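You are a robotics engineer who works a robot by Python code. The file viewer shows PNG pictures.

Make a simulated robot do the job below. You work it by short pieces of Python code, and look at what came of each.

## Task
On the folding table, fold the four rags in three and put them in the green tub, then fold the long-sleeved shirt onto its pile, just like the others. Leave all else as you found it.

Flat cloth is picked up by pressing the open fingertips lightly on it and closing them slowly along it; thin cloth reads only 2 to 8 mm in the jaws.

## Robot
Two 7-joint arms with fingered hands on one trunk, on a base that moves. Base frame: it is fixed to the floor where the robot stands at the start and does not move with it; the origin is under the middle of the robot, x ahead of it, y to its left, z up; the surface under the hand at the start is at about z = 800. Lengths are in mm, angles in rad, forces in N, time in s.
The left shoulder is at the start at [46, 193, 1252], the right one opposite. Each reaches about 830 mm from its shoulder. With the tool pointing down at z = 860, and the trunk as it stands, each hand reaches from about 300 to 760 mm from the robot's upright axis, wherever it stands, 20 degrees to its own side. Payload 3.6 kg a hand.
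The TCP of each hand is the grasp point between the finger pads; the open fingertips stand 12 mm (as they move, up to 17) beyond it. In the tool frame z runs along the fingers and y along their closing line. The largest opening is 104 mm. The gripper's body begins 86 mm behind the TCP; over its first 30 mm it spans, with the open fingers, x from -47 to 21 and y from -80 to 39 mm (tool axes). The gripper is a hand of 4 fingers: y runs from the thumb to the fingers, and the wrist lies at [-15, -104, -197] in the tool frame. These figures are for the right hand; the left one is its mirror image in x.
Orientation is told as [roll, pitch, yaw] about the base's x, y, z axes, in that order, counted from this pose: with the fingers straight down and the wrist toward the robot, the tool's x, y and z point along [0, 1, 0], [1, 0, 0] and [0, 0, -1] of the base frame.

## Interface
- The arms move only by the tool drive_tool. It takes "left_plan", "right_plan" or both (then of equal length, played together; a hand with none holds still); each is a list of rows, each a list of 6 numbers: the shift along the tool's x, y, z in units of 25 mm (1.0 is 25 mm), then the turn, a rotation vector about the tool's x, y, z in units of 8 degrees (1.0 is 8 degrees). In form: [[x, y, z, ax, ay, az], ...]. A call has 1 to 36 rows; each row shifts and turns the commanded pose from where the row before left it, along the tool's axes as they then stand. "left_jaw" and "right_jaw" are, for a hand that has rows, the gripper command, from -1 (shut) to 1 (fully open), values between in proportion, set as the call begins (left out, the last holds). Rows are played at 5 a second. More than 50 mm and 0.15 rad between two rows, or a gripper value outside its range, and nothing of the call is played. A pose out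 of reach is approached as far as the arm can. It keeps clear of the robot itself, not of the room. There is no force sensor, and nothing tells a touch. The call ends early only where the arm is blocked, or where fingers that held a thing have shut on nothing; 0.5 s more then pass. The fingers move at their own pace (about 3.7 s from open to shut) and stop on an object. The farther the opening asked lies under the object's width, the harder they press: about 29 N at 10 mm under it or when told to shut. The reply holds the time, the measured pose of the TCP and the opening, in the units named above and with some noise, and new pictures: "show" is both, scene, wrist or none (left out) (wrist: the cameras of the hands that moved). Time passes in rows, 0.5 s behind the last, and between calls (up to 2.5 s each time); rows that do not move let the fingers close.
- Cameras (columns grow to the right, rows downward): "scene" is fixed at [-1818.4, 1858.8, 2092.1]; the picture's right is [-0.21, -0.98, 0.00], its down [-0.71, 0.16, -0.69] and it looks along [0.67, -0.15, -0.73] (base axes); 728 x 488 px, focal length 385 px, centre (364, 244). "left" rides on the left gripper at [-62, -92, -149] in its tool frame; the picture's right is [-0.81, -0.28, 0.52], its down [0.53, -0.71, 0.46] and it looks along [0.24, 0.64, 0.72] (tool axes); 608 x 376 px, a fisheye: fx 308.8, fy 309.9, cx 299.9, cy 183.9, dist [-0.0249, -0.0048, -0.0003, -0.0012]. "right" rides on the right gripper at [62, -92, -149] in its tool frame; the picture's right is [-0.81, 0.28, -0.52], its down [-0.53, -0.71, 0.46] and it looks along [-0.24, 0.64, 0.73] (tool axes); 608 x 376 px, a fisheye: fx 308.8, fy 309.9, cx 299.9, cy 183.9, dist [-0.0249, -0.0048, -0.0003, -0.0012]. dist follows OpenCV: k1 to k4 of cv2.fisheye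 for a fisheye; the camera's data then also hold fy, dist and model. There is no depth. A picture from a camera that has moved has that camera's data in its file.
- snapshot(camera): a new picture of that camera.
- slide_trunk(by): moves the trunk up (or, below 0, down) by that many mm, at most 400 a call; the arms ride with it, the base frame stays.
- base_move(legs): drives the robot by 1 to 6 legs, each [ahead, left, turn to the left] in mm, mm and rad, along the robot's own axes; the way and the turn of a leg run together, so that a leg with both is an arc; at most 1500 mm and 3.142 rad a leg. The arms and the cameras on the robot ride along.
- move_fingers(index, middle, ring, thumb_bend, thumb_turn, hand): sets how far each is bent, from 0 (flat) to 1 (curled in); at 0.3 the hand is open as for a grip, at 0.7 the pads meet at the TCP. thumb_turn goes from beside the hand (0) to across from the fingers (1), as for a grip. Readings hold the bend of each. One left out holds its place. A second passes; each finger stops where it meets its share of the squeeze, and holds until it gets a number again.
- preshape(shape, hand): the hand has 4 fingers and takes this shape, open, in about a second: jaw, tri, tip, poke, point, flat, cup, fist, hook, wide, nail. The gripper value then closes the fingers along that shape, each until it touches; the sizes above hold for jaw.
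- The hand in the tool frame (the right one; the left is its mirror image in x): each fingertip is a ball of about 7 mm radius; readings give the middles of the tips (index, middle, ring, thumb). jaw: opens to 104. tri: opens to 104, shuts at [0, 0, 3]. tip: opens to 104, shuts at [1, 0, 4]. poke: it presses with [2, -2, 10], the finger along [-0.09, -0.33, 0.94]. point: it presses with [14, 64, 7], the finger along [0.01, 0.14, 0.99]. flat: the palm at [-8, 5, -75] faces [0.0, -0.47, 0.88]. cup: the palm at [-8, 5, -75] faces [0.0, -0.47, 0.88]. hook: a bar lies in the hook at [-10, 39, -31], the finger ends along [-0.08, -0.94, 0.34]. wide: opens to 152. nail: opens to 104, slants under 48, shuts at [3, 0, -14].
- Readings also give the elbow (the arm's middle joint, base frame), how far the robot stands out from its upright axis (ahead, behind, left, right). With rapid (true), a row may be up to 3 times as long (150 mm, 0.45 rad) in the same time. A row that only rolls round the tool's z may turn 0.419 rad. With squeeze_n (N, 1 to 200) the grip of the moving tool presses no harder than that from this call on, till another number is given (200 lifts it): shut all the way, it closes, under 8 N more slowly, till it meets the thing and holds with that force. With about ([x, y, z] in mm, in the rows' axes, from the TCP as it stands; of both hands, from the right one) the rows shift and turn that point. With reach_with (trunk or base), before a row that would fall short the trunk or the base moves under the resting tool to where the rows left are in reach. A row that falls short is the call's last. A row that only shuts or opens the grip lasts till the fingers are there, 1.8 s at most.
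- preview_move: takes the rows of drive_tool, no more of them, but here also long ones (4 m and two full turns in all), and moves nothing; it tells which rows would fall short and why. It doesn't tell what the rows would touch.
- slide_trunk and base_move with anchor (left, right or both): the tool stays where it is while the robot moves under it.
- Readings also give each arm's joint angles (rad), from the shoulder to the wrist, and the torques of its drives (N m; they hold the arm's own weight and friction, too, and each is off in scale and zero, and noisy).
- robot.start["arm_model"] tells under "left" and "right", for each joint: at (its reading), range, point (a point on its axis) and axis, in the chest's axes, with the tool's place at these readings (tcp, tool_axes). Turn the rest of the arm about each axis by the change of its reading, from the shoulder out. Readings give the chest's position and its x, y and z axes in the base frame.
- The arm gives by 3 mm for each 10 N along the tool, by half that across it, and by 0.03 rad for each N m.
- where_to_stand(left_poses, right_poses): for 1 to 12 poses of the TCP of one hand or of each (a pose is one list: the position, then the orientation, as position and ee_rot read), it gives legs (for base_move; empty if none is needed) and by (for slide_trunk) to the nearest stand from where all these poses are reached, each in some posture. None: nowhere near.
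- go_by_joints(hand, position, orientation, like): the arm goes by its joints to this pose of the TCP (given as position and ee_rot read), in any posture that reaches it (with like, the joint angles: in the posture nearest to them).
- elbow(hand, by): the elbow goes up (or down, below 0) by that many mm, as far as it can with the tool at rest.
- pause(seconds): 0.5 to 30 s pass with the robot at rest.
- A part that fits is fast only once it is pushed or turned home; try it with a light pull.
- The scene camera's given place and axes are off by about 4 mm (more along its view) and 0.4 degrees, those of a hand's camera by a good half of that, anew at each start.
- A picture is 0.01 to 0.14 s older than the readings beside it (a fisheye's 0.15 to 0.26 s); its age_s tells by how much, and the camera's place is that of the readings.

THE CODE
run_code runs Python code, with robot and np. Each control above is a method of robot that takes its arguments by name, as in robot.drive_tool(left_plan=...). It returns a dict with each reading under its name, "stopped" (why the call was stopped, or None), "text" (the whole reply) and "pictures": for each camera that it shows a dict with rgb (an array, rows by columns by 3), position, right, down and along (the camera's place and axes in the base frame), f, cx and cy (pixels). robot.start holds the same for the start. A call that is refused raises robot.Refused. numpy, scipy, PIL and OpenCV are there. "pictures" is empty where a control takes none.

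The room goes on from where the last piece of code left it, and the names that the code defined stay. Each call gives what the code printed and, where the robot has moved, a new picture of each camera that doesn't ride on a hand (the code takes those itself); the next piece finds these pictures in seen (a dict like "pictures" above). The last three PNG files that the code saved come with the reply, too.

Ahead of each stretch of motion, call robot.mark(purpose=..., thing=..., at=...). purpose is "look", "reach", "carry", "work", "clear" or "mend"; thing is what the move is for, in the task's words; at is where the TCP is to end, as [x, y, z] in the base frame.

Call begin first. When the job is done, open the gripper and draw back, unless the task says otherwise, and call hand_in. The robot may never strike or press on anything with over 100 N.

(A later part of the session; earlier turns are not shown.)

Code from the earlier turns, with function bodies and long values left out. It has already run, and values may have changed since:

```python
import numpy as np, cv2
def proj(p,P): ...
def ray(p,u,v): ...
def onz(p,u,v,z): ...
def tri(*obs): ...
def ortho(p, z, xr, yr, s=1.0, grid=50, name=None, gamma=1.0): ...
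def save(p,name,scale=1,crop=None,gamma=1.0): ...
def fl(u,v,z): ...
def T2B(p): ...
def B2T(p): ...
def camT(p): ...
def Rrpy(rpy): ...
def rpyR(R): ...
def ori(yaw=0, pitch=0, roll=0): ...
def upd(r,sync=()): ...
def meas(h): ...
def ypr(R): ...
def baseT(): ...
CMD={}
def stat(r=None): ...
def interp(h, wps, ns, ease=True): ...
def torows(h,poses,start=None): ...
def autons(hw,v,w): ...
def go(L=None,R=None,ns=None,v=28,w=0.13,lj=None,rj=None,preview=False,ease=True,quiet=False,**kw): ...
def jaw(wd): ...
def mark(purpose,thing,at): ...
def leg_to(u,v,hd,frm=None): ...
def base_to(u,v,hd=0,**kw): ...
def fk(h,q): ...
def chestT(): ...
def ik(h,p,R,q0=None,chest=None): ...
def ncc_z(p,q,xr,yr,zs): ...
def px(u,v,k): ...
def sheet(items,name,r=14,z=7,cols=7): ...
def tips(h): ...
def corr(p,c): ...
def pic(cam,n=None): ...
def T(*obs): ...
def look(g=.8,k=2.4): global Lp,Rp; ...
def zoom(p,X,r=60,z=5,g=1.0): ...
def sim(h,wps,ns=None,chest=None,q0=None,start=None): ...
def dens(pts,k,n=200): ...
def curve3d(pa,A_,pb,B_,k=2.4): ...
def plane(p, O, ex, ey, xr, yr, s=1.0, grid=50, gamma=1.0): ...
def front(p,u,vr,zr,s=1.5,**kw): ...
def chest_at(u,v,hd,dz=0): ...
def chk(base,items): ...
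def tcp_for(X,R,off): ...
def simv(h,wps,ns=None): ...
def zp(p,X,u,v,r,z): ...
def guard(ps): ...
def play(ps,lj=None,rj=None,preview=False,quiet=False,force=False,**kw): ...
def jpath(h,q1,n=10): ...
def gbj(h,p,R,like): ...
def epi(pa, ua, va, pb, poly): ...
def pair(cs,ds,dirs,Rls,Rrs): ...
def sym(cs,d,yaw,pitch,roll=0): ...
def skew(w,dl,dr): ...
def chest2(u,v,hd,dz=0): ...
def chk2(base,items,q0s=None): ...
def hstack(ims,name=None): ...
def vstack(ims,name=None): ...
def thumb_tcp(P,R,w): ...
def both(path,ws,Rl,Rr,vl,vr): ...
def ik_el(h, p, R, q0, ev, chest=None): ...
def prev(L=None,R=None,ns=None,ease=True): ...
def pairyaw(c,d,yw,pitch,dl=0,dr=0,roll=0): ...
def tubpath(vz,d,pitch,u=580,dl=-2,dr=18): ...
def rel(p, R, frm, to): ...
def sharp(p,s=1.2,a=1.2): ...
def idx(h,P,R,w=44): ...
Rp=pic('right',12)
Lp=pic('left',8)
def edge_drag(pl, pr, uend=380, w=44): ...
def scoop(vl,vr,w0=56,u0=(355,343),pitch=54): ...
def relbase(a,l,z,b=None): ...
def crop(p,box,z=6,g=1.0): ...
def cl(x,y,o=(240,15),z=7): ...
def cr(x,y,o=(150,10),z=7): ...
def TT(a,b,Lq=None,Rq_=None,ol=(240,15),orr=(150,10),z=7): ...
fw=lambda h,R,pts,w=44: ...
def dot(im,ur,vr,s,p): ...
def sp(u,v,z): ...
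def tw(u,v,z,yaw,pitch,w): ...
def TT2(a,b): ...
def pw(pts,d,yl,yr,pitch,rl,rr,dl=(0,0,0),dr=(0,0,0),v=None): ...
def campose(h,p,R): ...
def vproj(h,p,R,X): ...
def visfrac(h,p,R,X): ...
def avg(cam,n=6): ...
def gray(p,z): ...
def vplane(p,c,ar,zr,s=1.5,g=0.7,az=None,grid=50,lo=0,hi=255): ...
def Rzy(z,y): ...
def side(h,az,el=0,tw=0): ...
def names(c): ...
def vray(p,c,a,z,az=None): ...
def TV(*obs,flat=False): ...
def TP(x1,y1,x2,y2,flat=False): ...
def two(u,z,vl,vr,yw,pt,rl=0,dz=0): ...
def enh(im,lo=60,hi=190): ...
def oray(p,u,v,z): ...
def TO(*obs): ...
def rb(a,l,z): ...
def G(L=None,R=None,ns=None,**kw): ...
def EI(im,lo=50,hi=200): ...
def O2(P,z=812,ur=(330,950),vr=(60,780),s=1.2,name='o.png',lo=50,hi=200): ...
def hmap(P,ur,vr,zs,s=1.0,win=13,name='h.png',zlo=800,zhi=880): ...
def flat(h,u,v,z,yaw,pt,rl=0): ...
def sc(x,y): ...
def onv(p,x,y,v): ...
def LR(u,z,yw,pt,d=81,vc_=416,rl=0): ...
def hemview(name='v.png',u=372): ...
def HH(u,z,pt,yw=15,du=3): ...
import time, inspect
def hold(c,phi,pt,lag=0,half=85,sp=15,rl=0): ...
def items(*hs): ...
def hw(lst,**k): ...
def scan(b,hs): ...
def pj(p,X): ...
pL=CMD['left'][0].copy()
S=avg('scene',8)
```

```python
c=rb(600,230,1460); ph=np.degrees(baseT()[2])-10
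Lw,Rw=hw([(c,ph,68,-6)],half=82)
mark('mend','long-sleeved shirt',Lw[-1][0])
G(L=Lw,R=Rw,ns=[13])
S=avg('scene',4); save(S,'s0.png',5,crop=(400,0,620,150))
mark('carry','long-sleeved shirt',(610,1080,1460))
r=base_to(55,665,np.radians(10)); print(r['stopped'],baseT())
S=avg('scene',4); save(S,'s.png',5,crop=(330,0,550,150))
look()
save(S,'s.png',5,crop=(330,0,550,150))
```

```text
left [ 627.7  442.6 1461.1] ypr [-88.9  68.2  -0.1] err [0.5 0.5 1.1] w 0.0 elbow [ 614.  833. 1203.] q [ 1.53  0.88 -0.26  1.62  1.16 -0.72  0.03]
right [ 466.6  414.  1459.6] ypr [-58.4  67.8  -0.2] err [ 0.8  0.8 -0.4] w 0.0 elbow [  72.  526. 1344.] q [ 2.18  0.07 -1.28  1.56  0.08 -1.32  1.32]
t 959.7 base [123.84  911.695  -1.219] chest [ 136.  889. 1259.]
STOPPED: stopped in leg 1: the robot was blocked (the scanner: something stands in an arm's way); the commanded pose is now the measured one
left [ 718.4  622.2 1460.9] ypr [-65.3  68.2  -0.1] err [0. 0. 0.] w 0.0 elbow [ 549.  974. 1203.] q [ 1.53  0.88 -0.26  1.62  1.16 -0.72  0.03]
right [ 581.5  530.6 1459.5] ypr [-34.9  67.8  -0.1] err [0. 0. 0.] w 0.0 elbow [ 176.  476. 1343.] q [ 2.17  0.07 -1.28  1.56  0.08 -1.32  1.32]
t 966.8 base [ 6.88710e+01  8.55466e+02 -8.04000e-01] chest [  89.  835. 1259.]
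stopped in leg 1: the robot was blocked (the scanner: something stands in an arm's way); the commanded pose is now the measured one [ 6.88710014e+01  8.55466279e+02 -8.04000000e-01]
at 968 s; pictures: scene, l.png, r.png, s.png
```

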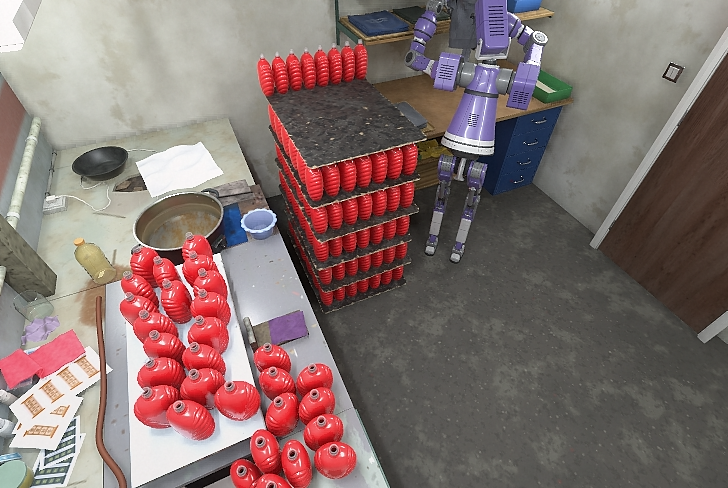

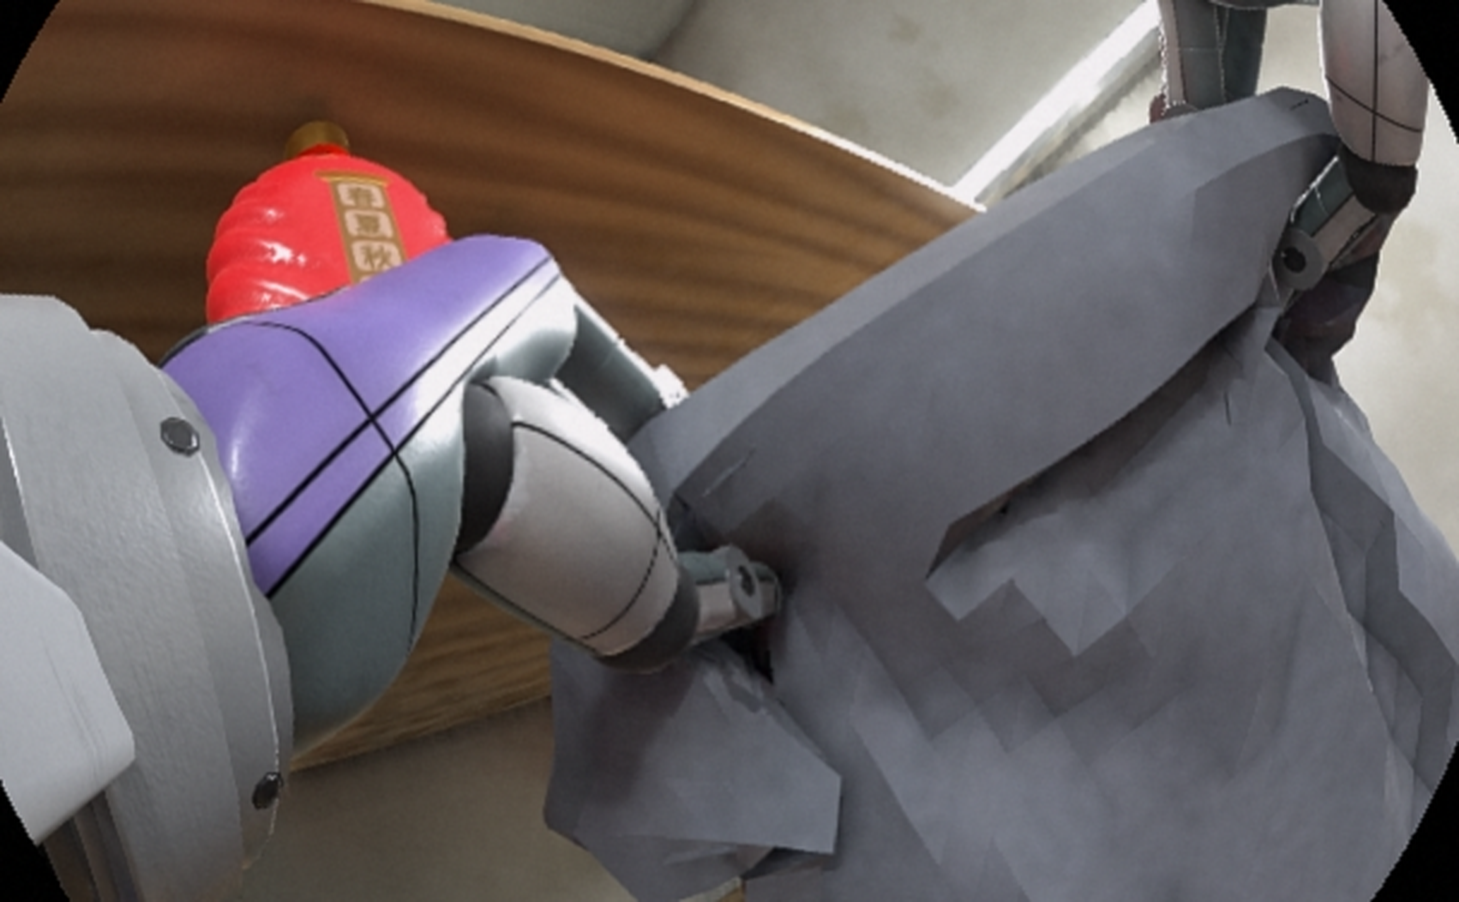

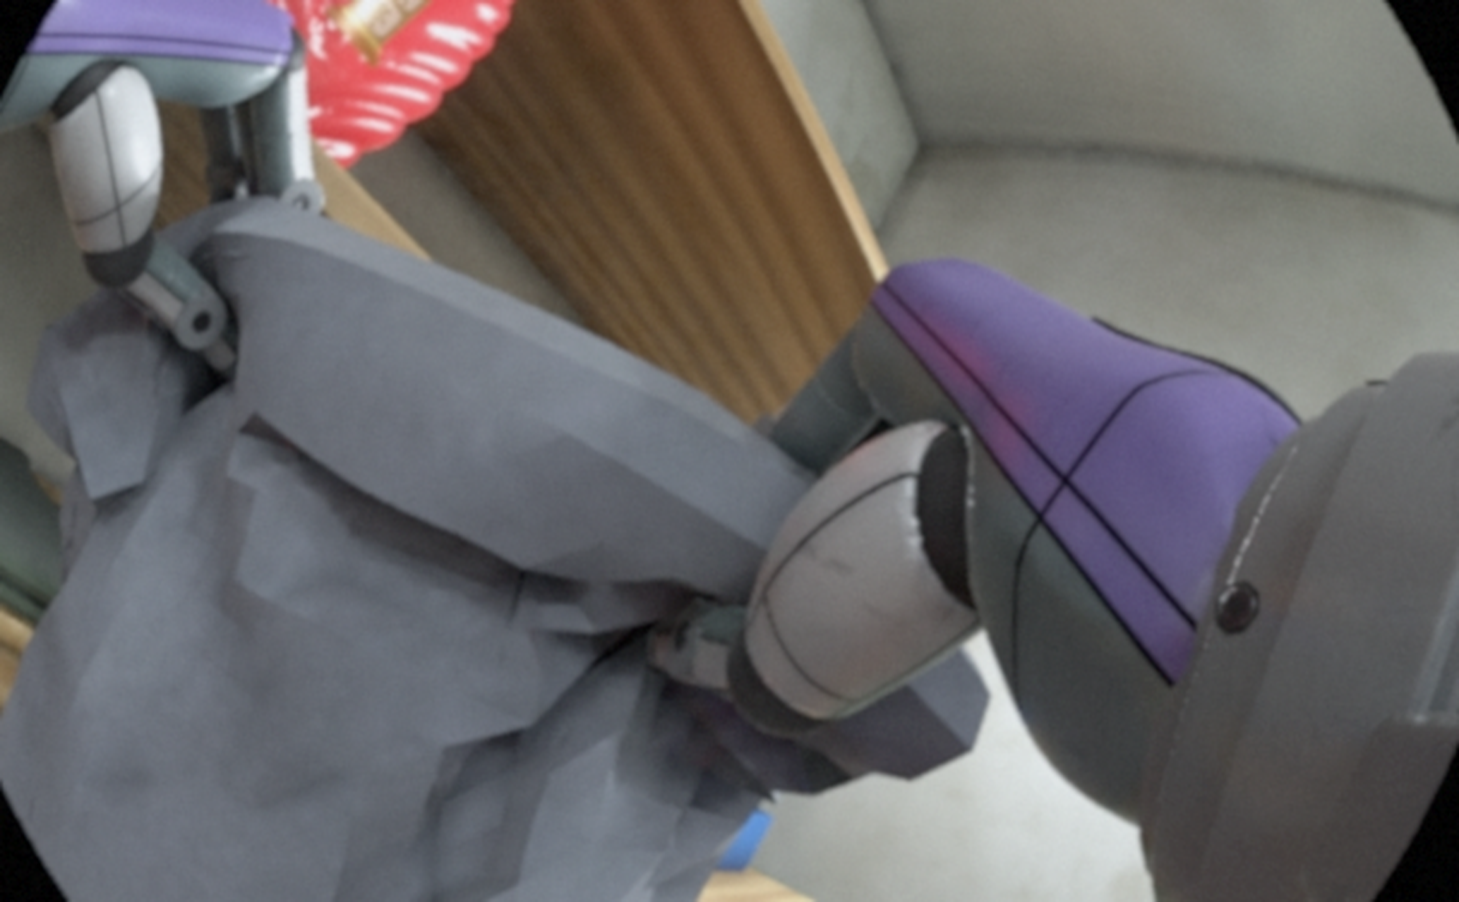

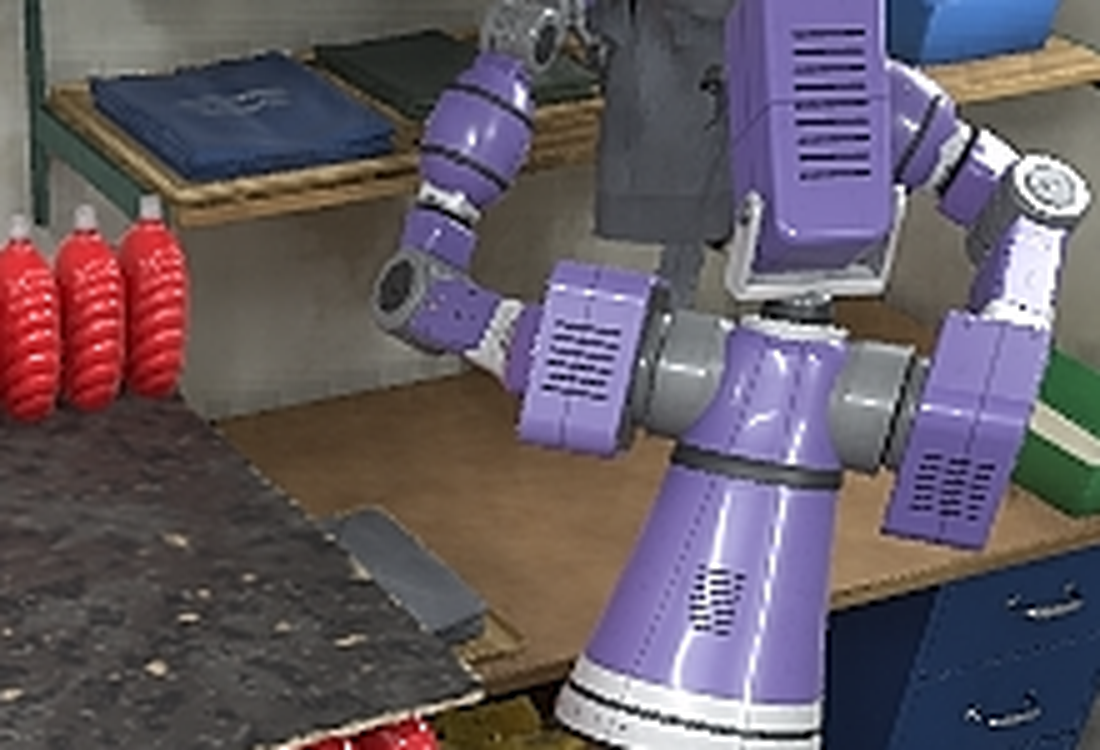

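```python
t0=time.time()
mark('carry','long-sleeved shirt',(600,1080,1460))
r=base_to(0,800,np.radians(-35)); print(r['stopped'])
r=base_to(15,690,np.radians(8)); print(r['stopped'],baseT(),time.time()-t0)
assert r['stopped'] is None
Lw,Rw=hw([((505,1031,1445),0,66,-6),((610,1031,1310),0,55,-6),((735,1031,1175),0,44,-6),((722,1031,1115),0,42,-6),((625,1031,1000),0,42,-6),((535,1031,918),0,44,-6),((490,1031,888),0,46,-6)],half=82)
ns=[4,5,6,3,5,5,3]
mark('carry','long-sleeved shirt',Lw[-1][0])
r=G(L=Lw,R=Rw,ns=ns); print(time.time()-t0)
assert r['stopped'] is None
Lw,Rw=hw([((488,1031,888),0,46,-6),((425,1031,912),0,46,-6)],half=82)
Lw.append(((440,1110,1070),ori(-10,18,4))); Rw.append(((440,870,1070),ori(28,18,-4)))
mark('clear','long-sleeved shirt',Lw[-1][0])
r=G(L=Lw,R=Rw,ns=[6,4,7],lj=jaw(42),rj=jaw(42))
look()
O2((Lp,Rp),870,(380,860),(800,1260),1.5)
print(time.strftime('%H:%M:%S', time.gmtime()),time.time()-t0)
```

```text
left [ 682.5  696.6 1460.3] ypr [-54.   68.2  -0.2] err [0. 0. 0.] w 0.0 elbow [ 447. 1009. 1203.] q [ 1.53  0.88 -0.26  1.62  1.16 -0.72  0.03]
right [ 566.1  580.1 1459.2] ypr [-23.5  67.8  -0.2] err [0. 0. 0.] w 0.0 elbow [ 178.  447. 1343.] q [ 2.17  0.07 -1.28  1.56  0.08 -1.32  1.32]
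t 969.3 base [ 1.84300e+00  7.95526e+02 -6.04000e-01] chest [  24.  782. 1259.]
None
left [ 583.4 1073.8 1460.7] ypr [-11.7  68.2  -0.1] err [0. 0. 0.] w 0.0 elbow [ 199. 1146. 1203.] q [ 1.53  0.88 -0.26  1.62  1.16 -0.72  0.03]
right [ 576.   909.6 1459.1] ypr [18.8 67.9 -0.1] err [0. 0. 0.] w 0.0 elbow [ 380.  550. 1343.] q [ 2.17  0.07 -1.28  1.56  0.08 -1.32  1.32]
t 971.8 base [9.57400e+00 6.86097e+02 1.35000e-01] chest [  39.  693. 1259.]
None [9.57363850e+00 6.86096528e+02 1.35000000e-01] 216.86698269844055
Traceback (most recent call last):
  File "code388", line 9, in <module>
    r=G(L=Lw,R=Rw,ns=ns); print(time.time()-t0)
  File "code276", line 6, in G
    return go(L=L,R=R,ns=ns,**kw)
  File "code70", line 15, in play
    if not preview and not force: guard(ps)
                                  ~~~~~^^^^
  File "code70", line 10, in guard
    if h=='left' and el[1]>1160 and el[2]<1250: raise RuntimeError('left elbow near pallet %s'%el.round())
                                                ^^^^^^^^^^^^^^^^^^^^^^^^^^^^^^^^^^^^^^^^^^^^^^^^^^^^^^^^^^
RuntimeError: left elbow near pallet [ 164. 1166. 1199.]
at 972 s; pictures: scene
```

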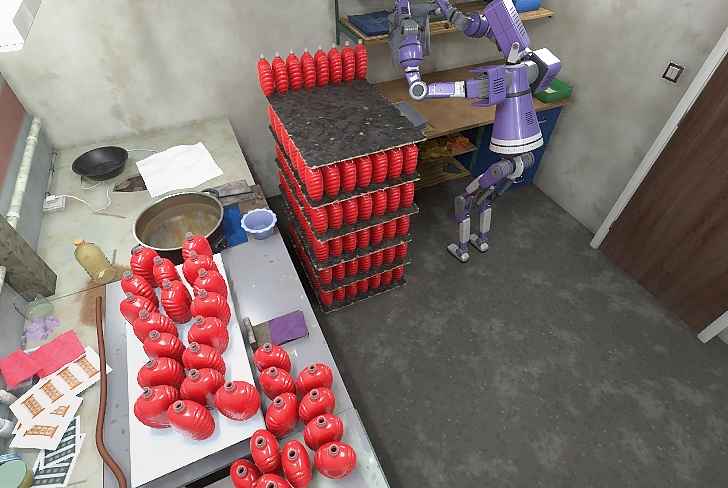

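```python
t0=time.time()
Lw,Rw=hw([((520,1031,1435),0,66,-6),((615,1031,1305),0,55,-6),((735,1031,1175),0,44,-6),((722,1031,1115),0,42,-6),((625,1031,1000),0,42,-6),((535,1031,918),0,44,-6),((490,1031,888),0,46,-6)],half=82)
ns=[3,5,5,3,5,4,3]
mark('carry','long-sleeved shirt',Lw[-1][0])
r=G(L=Lw,R=Rw,ns=ns,force=True); print(time.time()-t0)
assert r['stopped'] is None
Lw,Rw=hw([((488,1031,888),0,46,-6),((425,1031,912),0,46,-6)],half=82)
Lw.append(((450,1090,1070),ori(-8,20,4))); Rw.append(((450,870,1070),ori(28,20,-4)))
mark('clear','long-sleeved shirt',Lw[-1][0])
r=G(L=Lw,R=Rw,ns=[5,4,6],lj=jaw(42),rj=jaw(42),force=True)
look()
O2((Lp,Rp),870,(380,860),(800,1260),1.5)
print(time.time()-t0)
```

```text
left [ 490.6 1112.4  888.7] ypr [-8.8 46.   0.1] err [ 0.6 -0.6  0.7] w 0.0 elbow [  14. 1052.  987.] q [ 0.25  0.55  0.19  1.51  1.94 -0.49 -1.43]
right [489.9 947.8 889.1] ypr [20.7 46.   0.1] err [-0.1 -1.2  1.1] w 0.0 elbow [ 284.  578. 1022.] q [ 1.08 -0.05 -1.61  1.32 -0.75 -1.23  1.72]
t 977.8 base [9.65200e+00 6.85979e+02 1.35000e-01] chest [  39.  692. 1259.]
329.7134017944336
left [ 450.1 1089.4 1069.8] ypr [-7.8 19.9  4. ] err [ 0.1 -0.6 -0.2] w 41.3 elbow [  15. 1179. 1143.] q [ 0.28  1.2   0.19  2.13  1.03 -0.91  0.25]
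right [ 450.   870.4 1069.9] ypr [28.1 20.1 -3.8] err [-0.   0.4 -0.1] w 42.7 elbow [ 340.  542. 1076.] q [ 1.27  0.08 -1.13  2.05  0.1  -1.74  0.92]
t 982.8 base [9.534e+00 6.859e+02 1.350e-01] chest [  39.  692. 1258.]
487.4731249809265
at 983 s; pictures: scene, l.png, r.png, o.png
```

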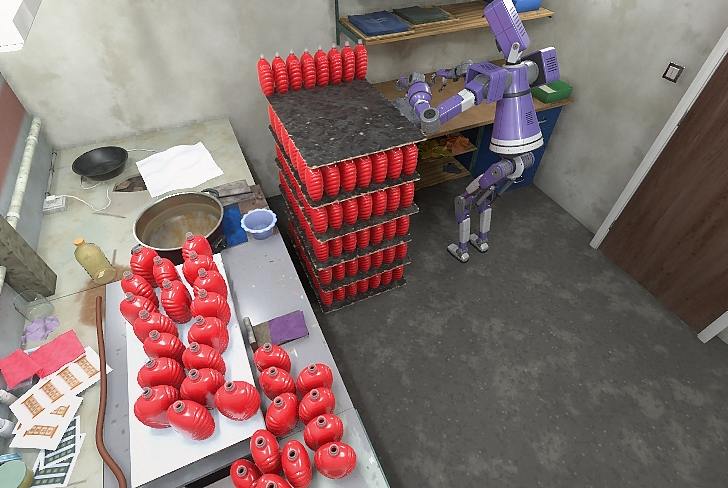

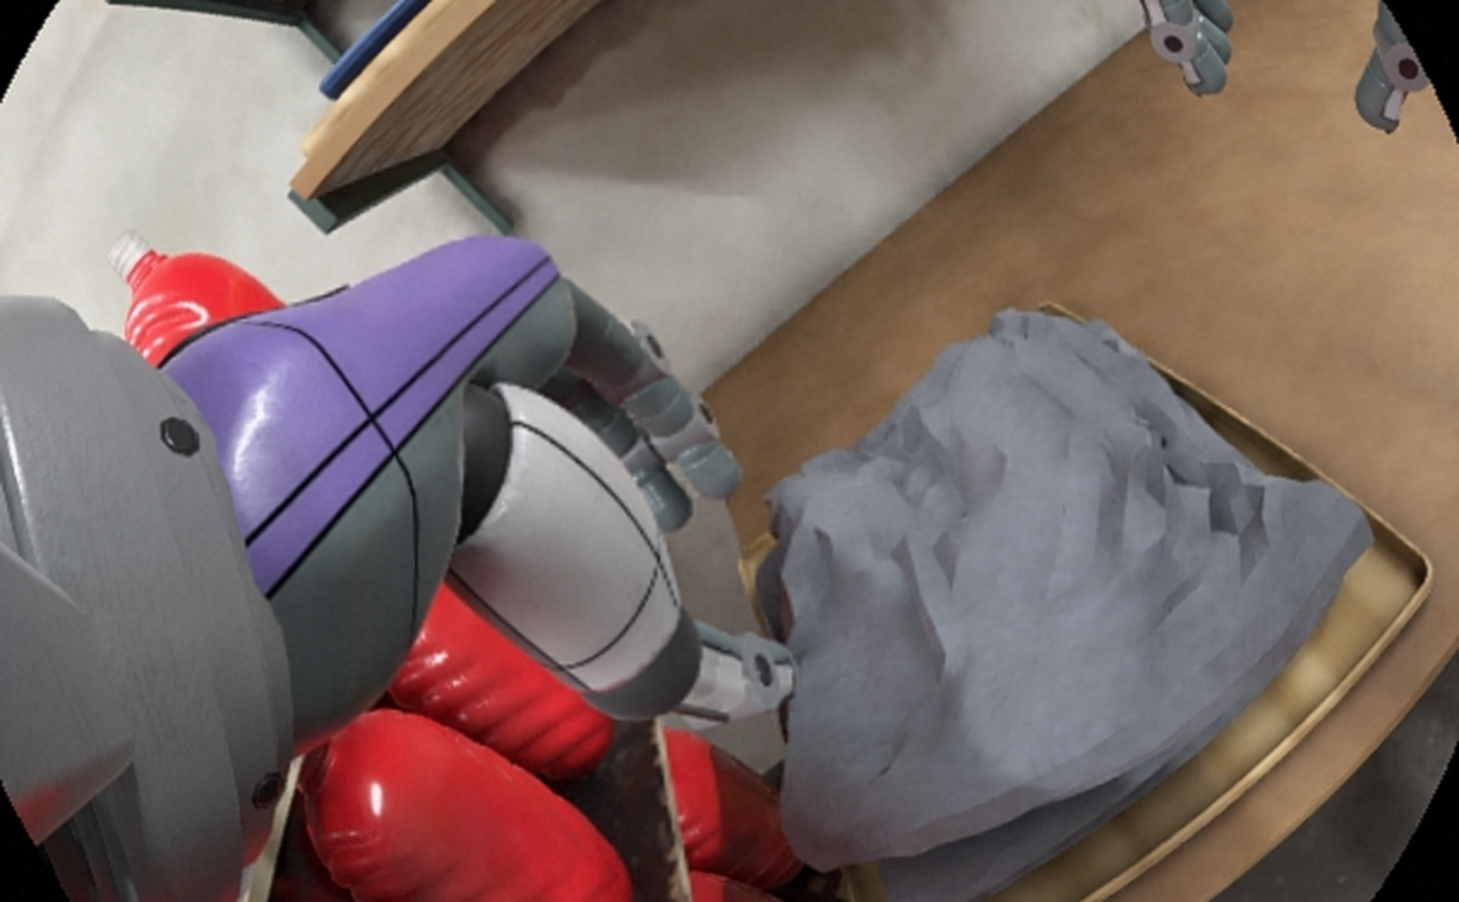

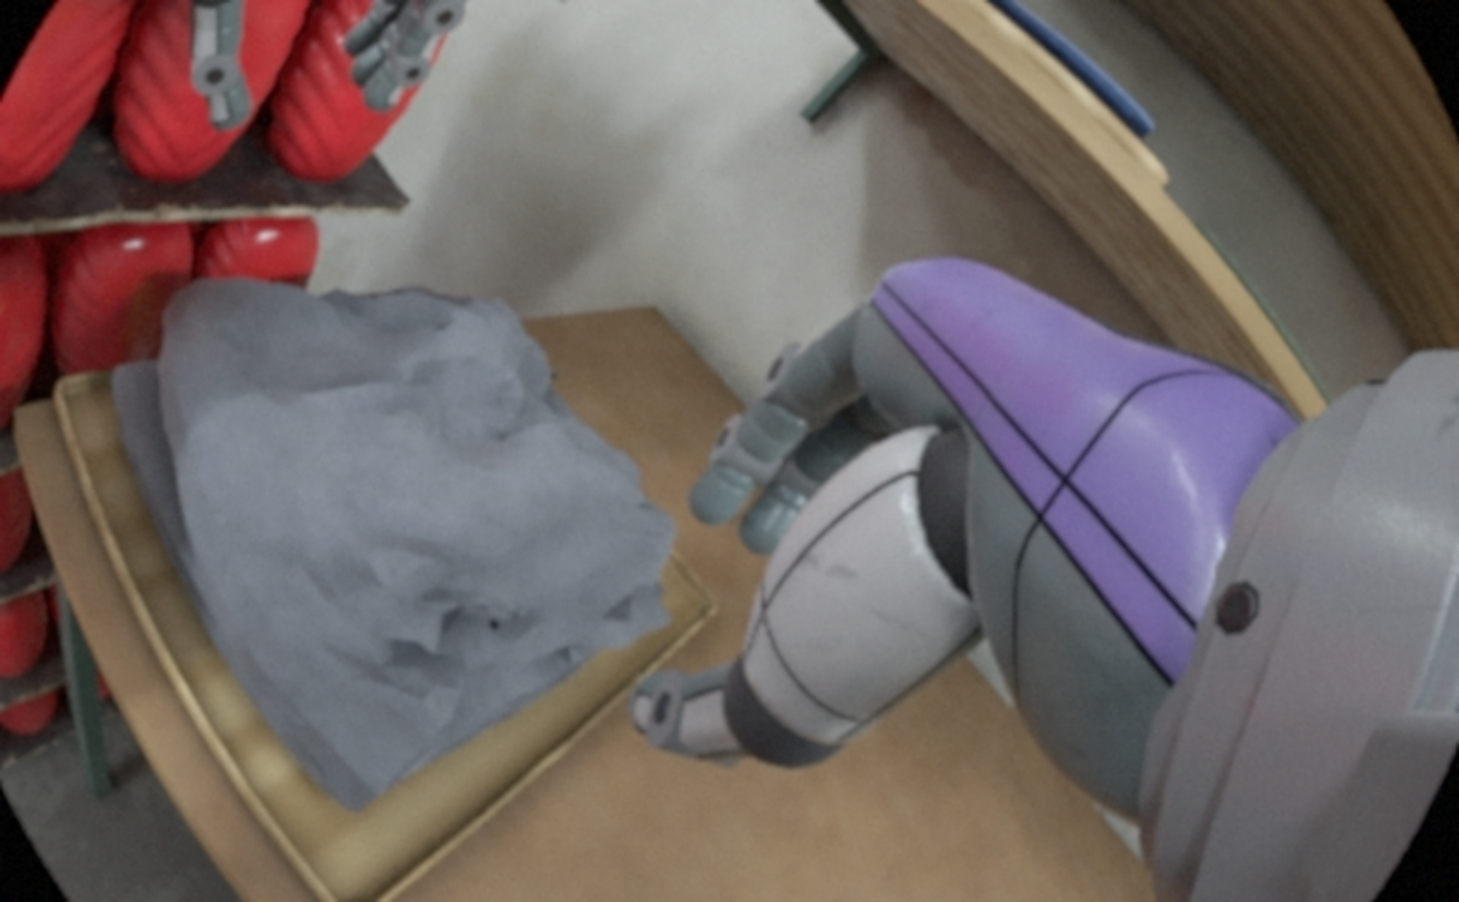

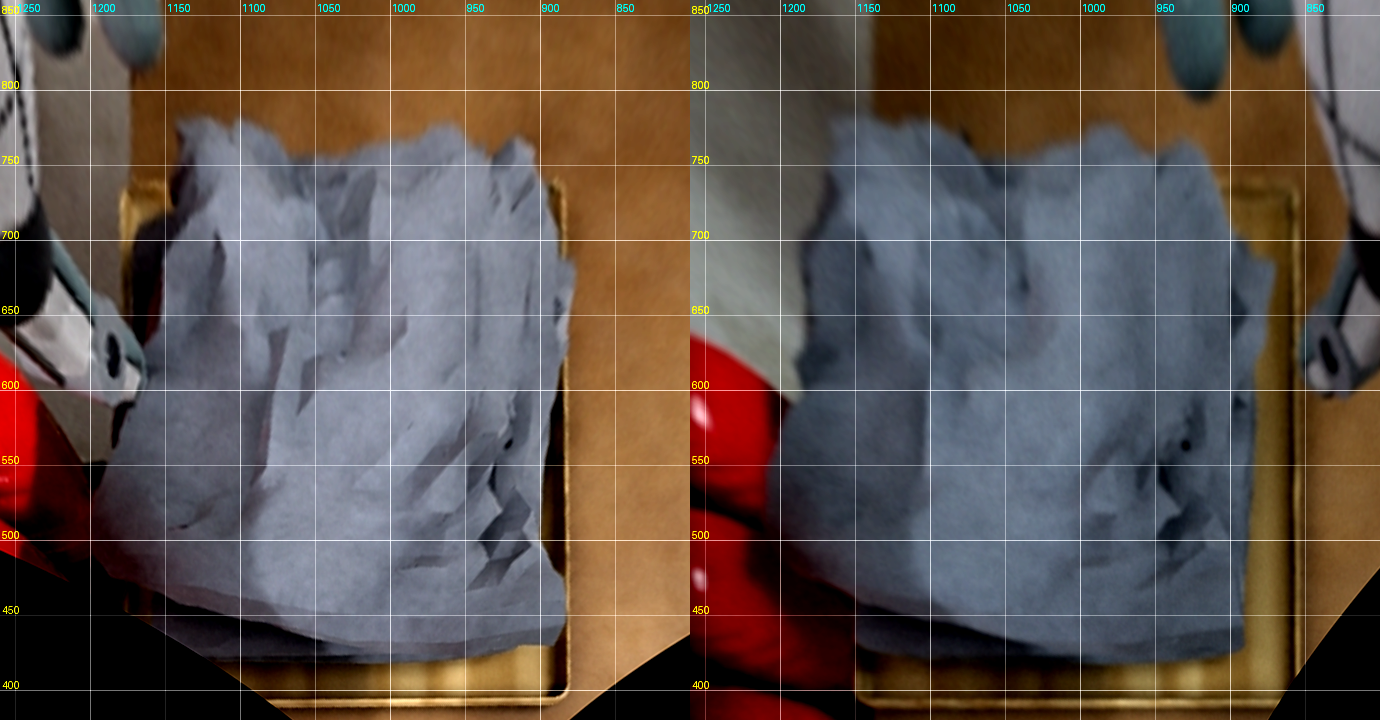

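```python
mark('clear','long-sleeved shirt',(450,940,1080))
r=G(L=[((450,940,1080),ori(-8,22,4))],R=[((460,660,1080),ori(28,22,-4))],ns=[7],lj=1,rj=1,force=True)
look()
```

```text
left [ 450.3  939.9 1080.6] ypr [-8.1 22.1  4.1] err [ 0.3 -0.1  0.6] w 96.7 elbow [ 100. 1140. 1082.] q [ 0.73  0.92 -0.31  2.44  0.58 -1.33  0.61]
right [ 462.3  661.1 1079.9] ypr [28.  22.  -3.9] err [ 2.3  1.1 -0.1] w 99.1 elbow [ 283.  324. 1091.] q [ 1.07  0.78 -0.79  2.51  0.41 -1.51  0.85]
t 984.7 base [9.55400e+00 6.85998e+02 1.35000e-01] chest [  39.  692. 1259.]
at 985 s; pictures: scene, l.png, r.png
```

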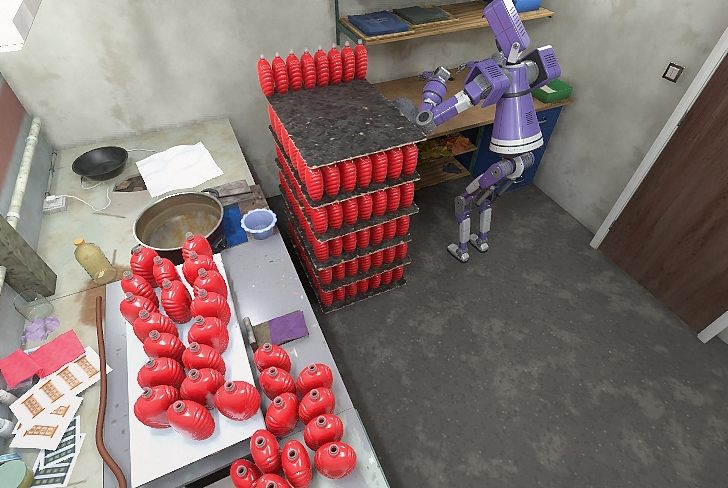

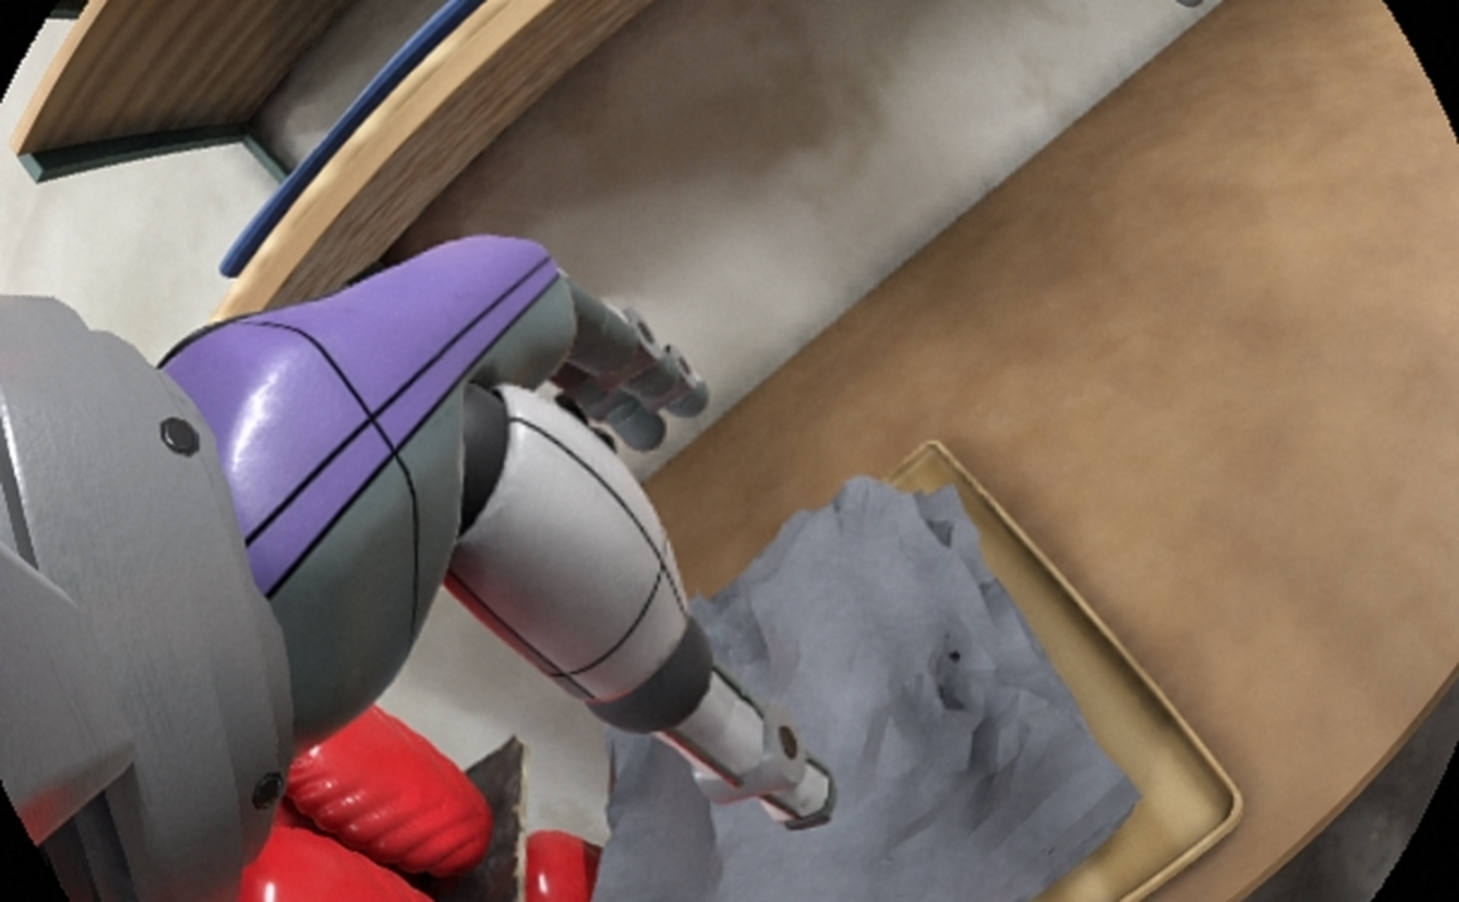

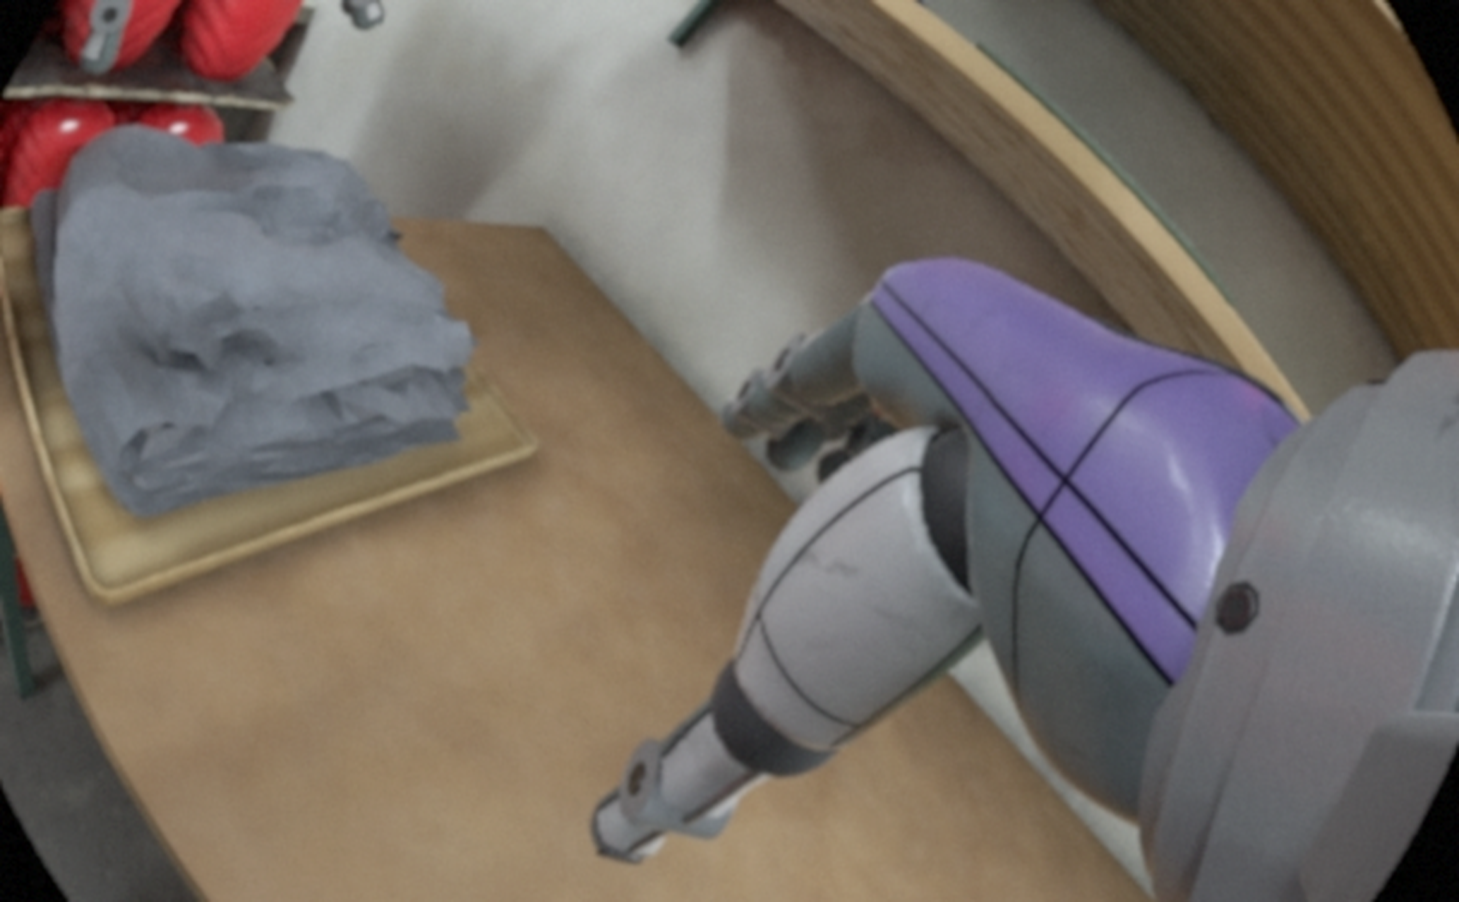

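Request:
hand_in()

```text
Handed in.
```

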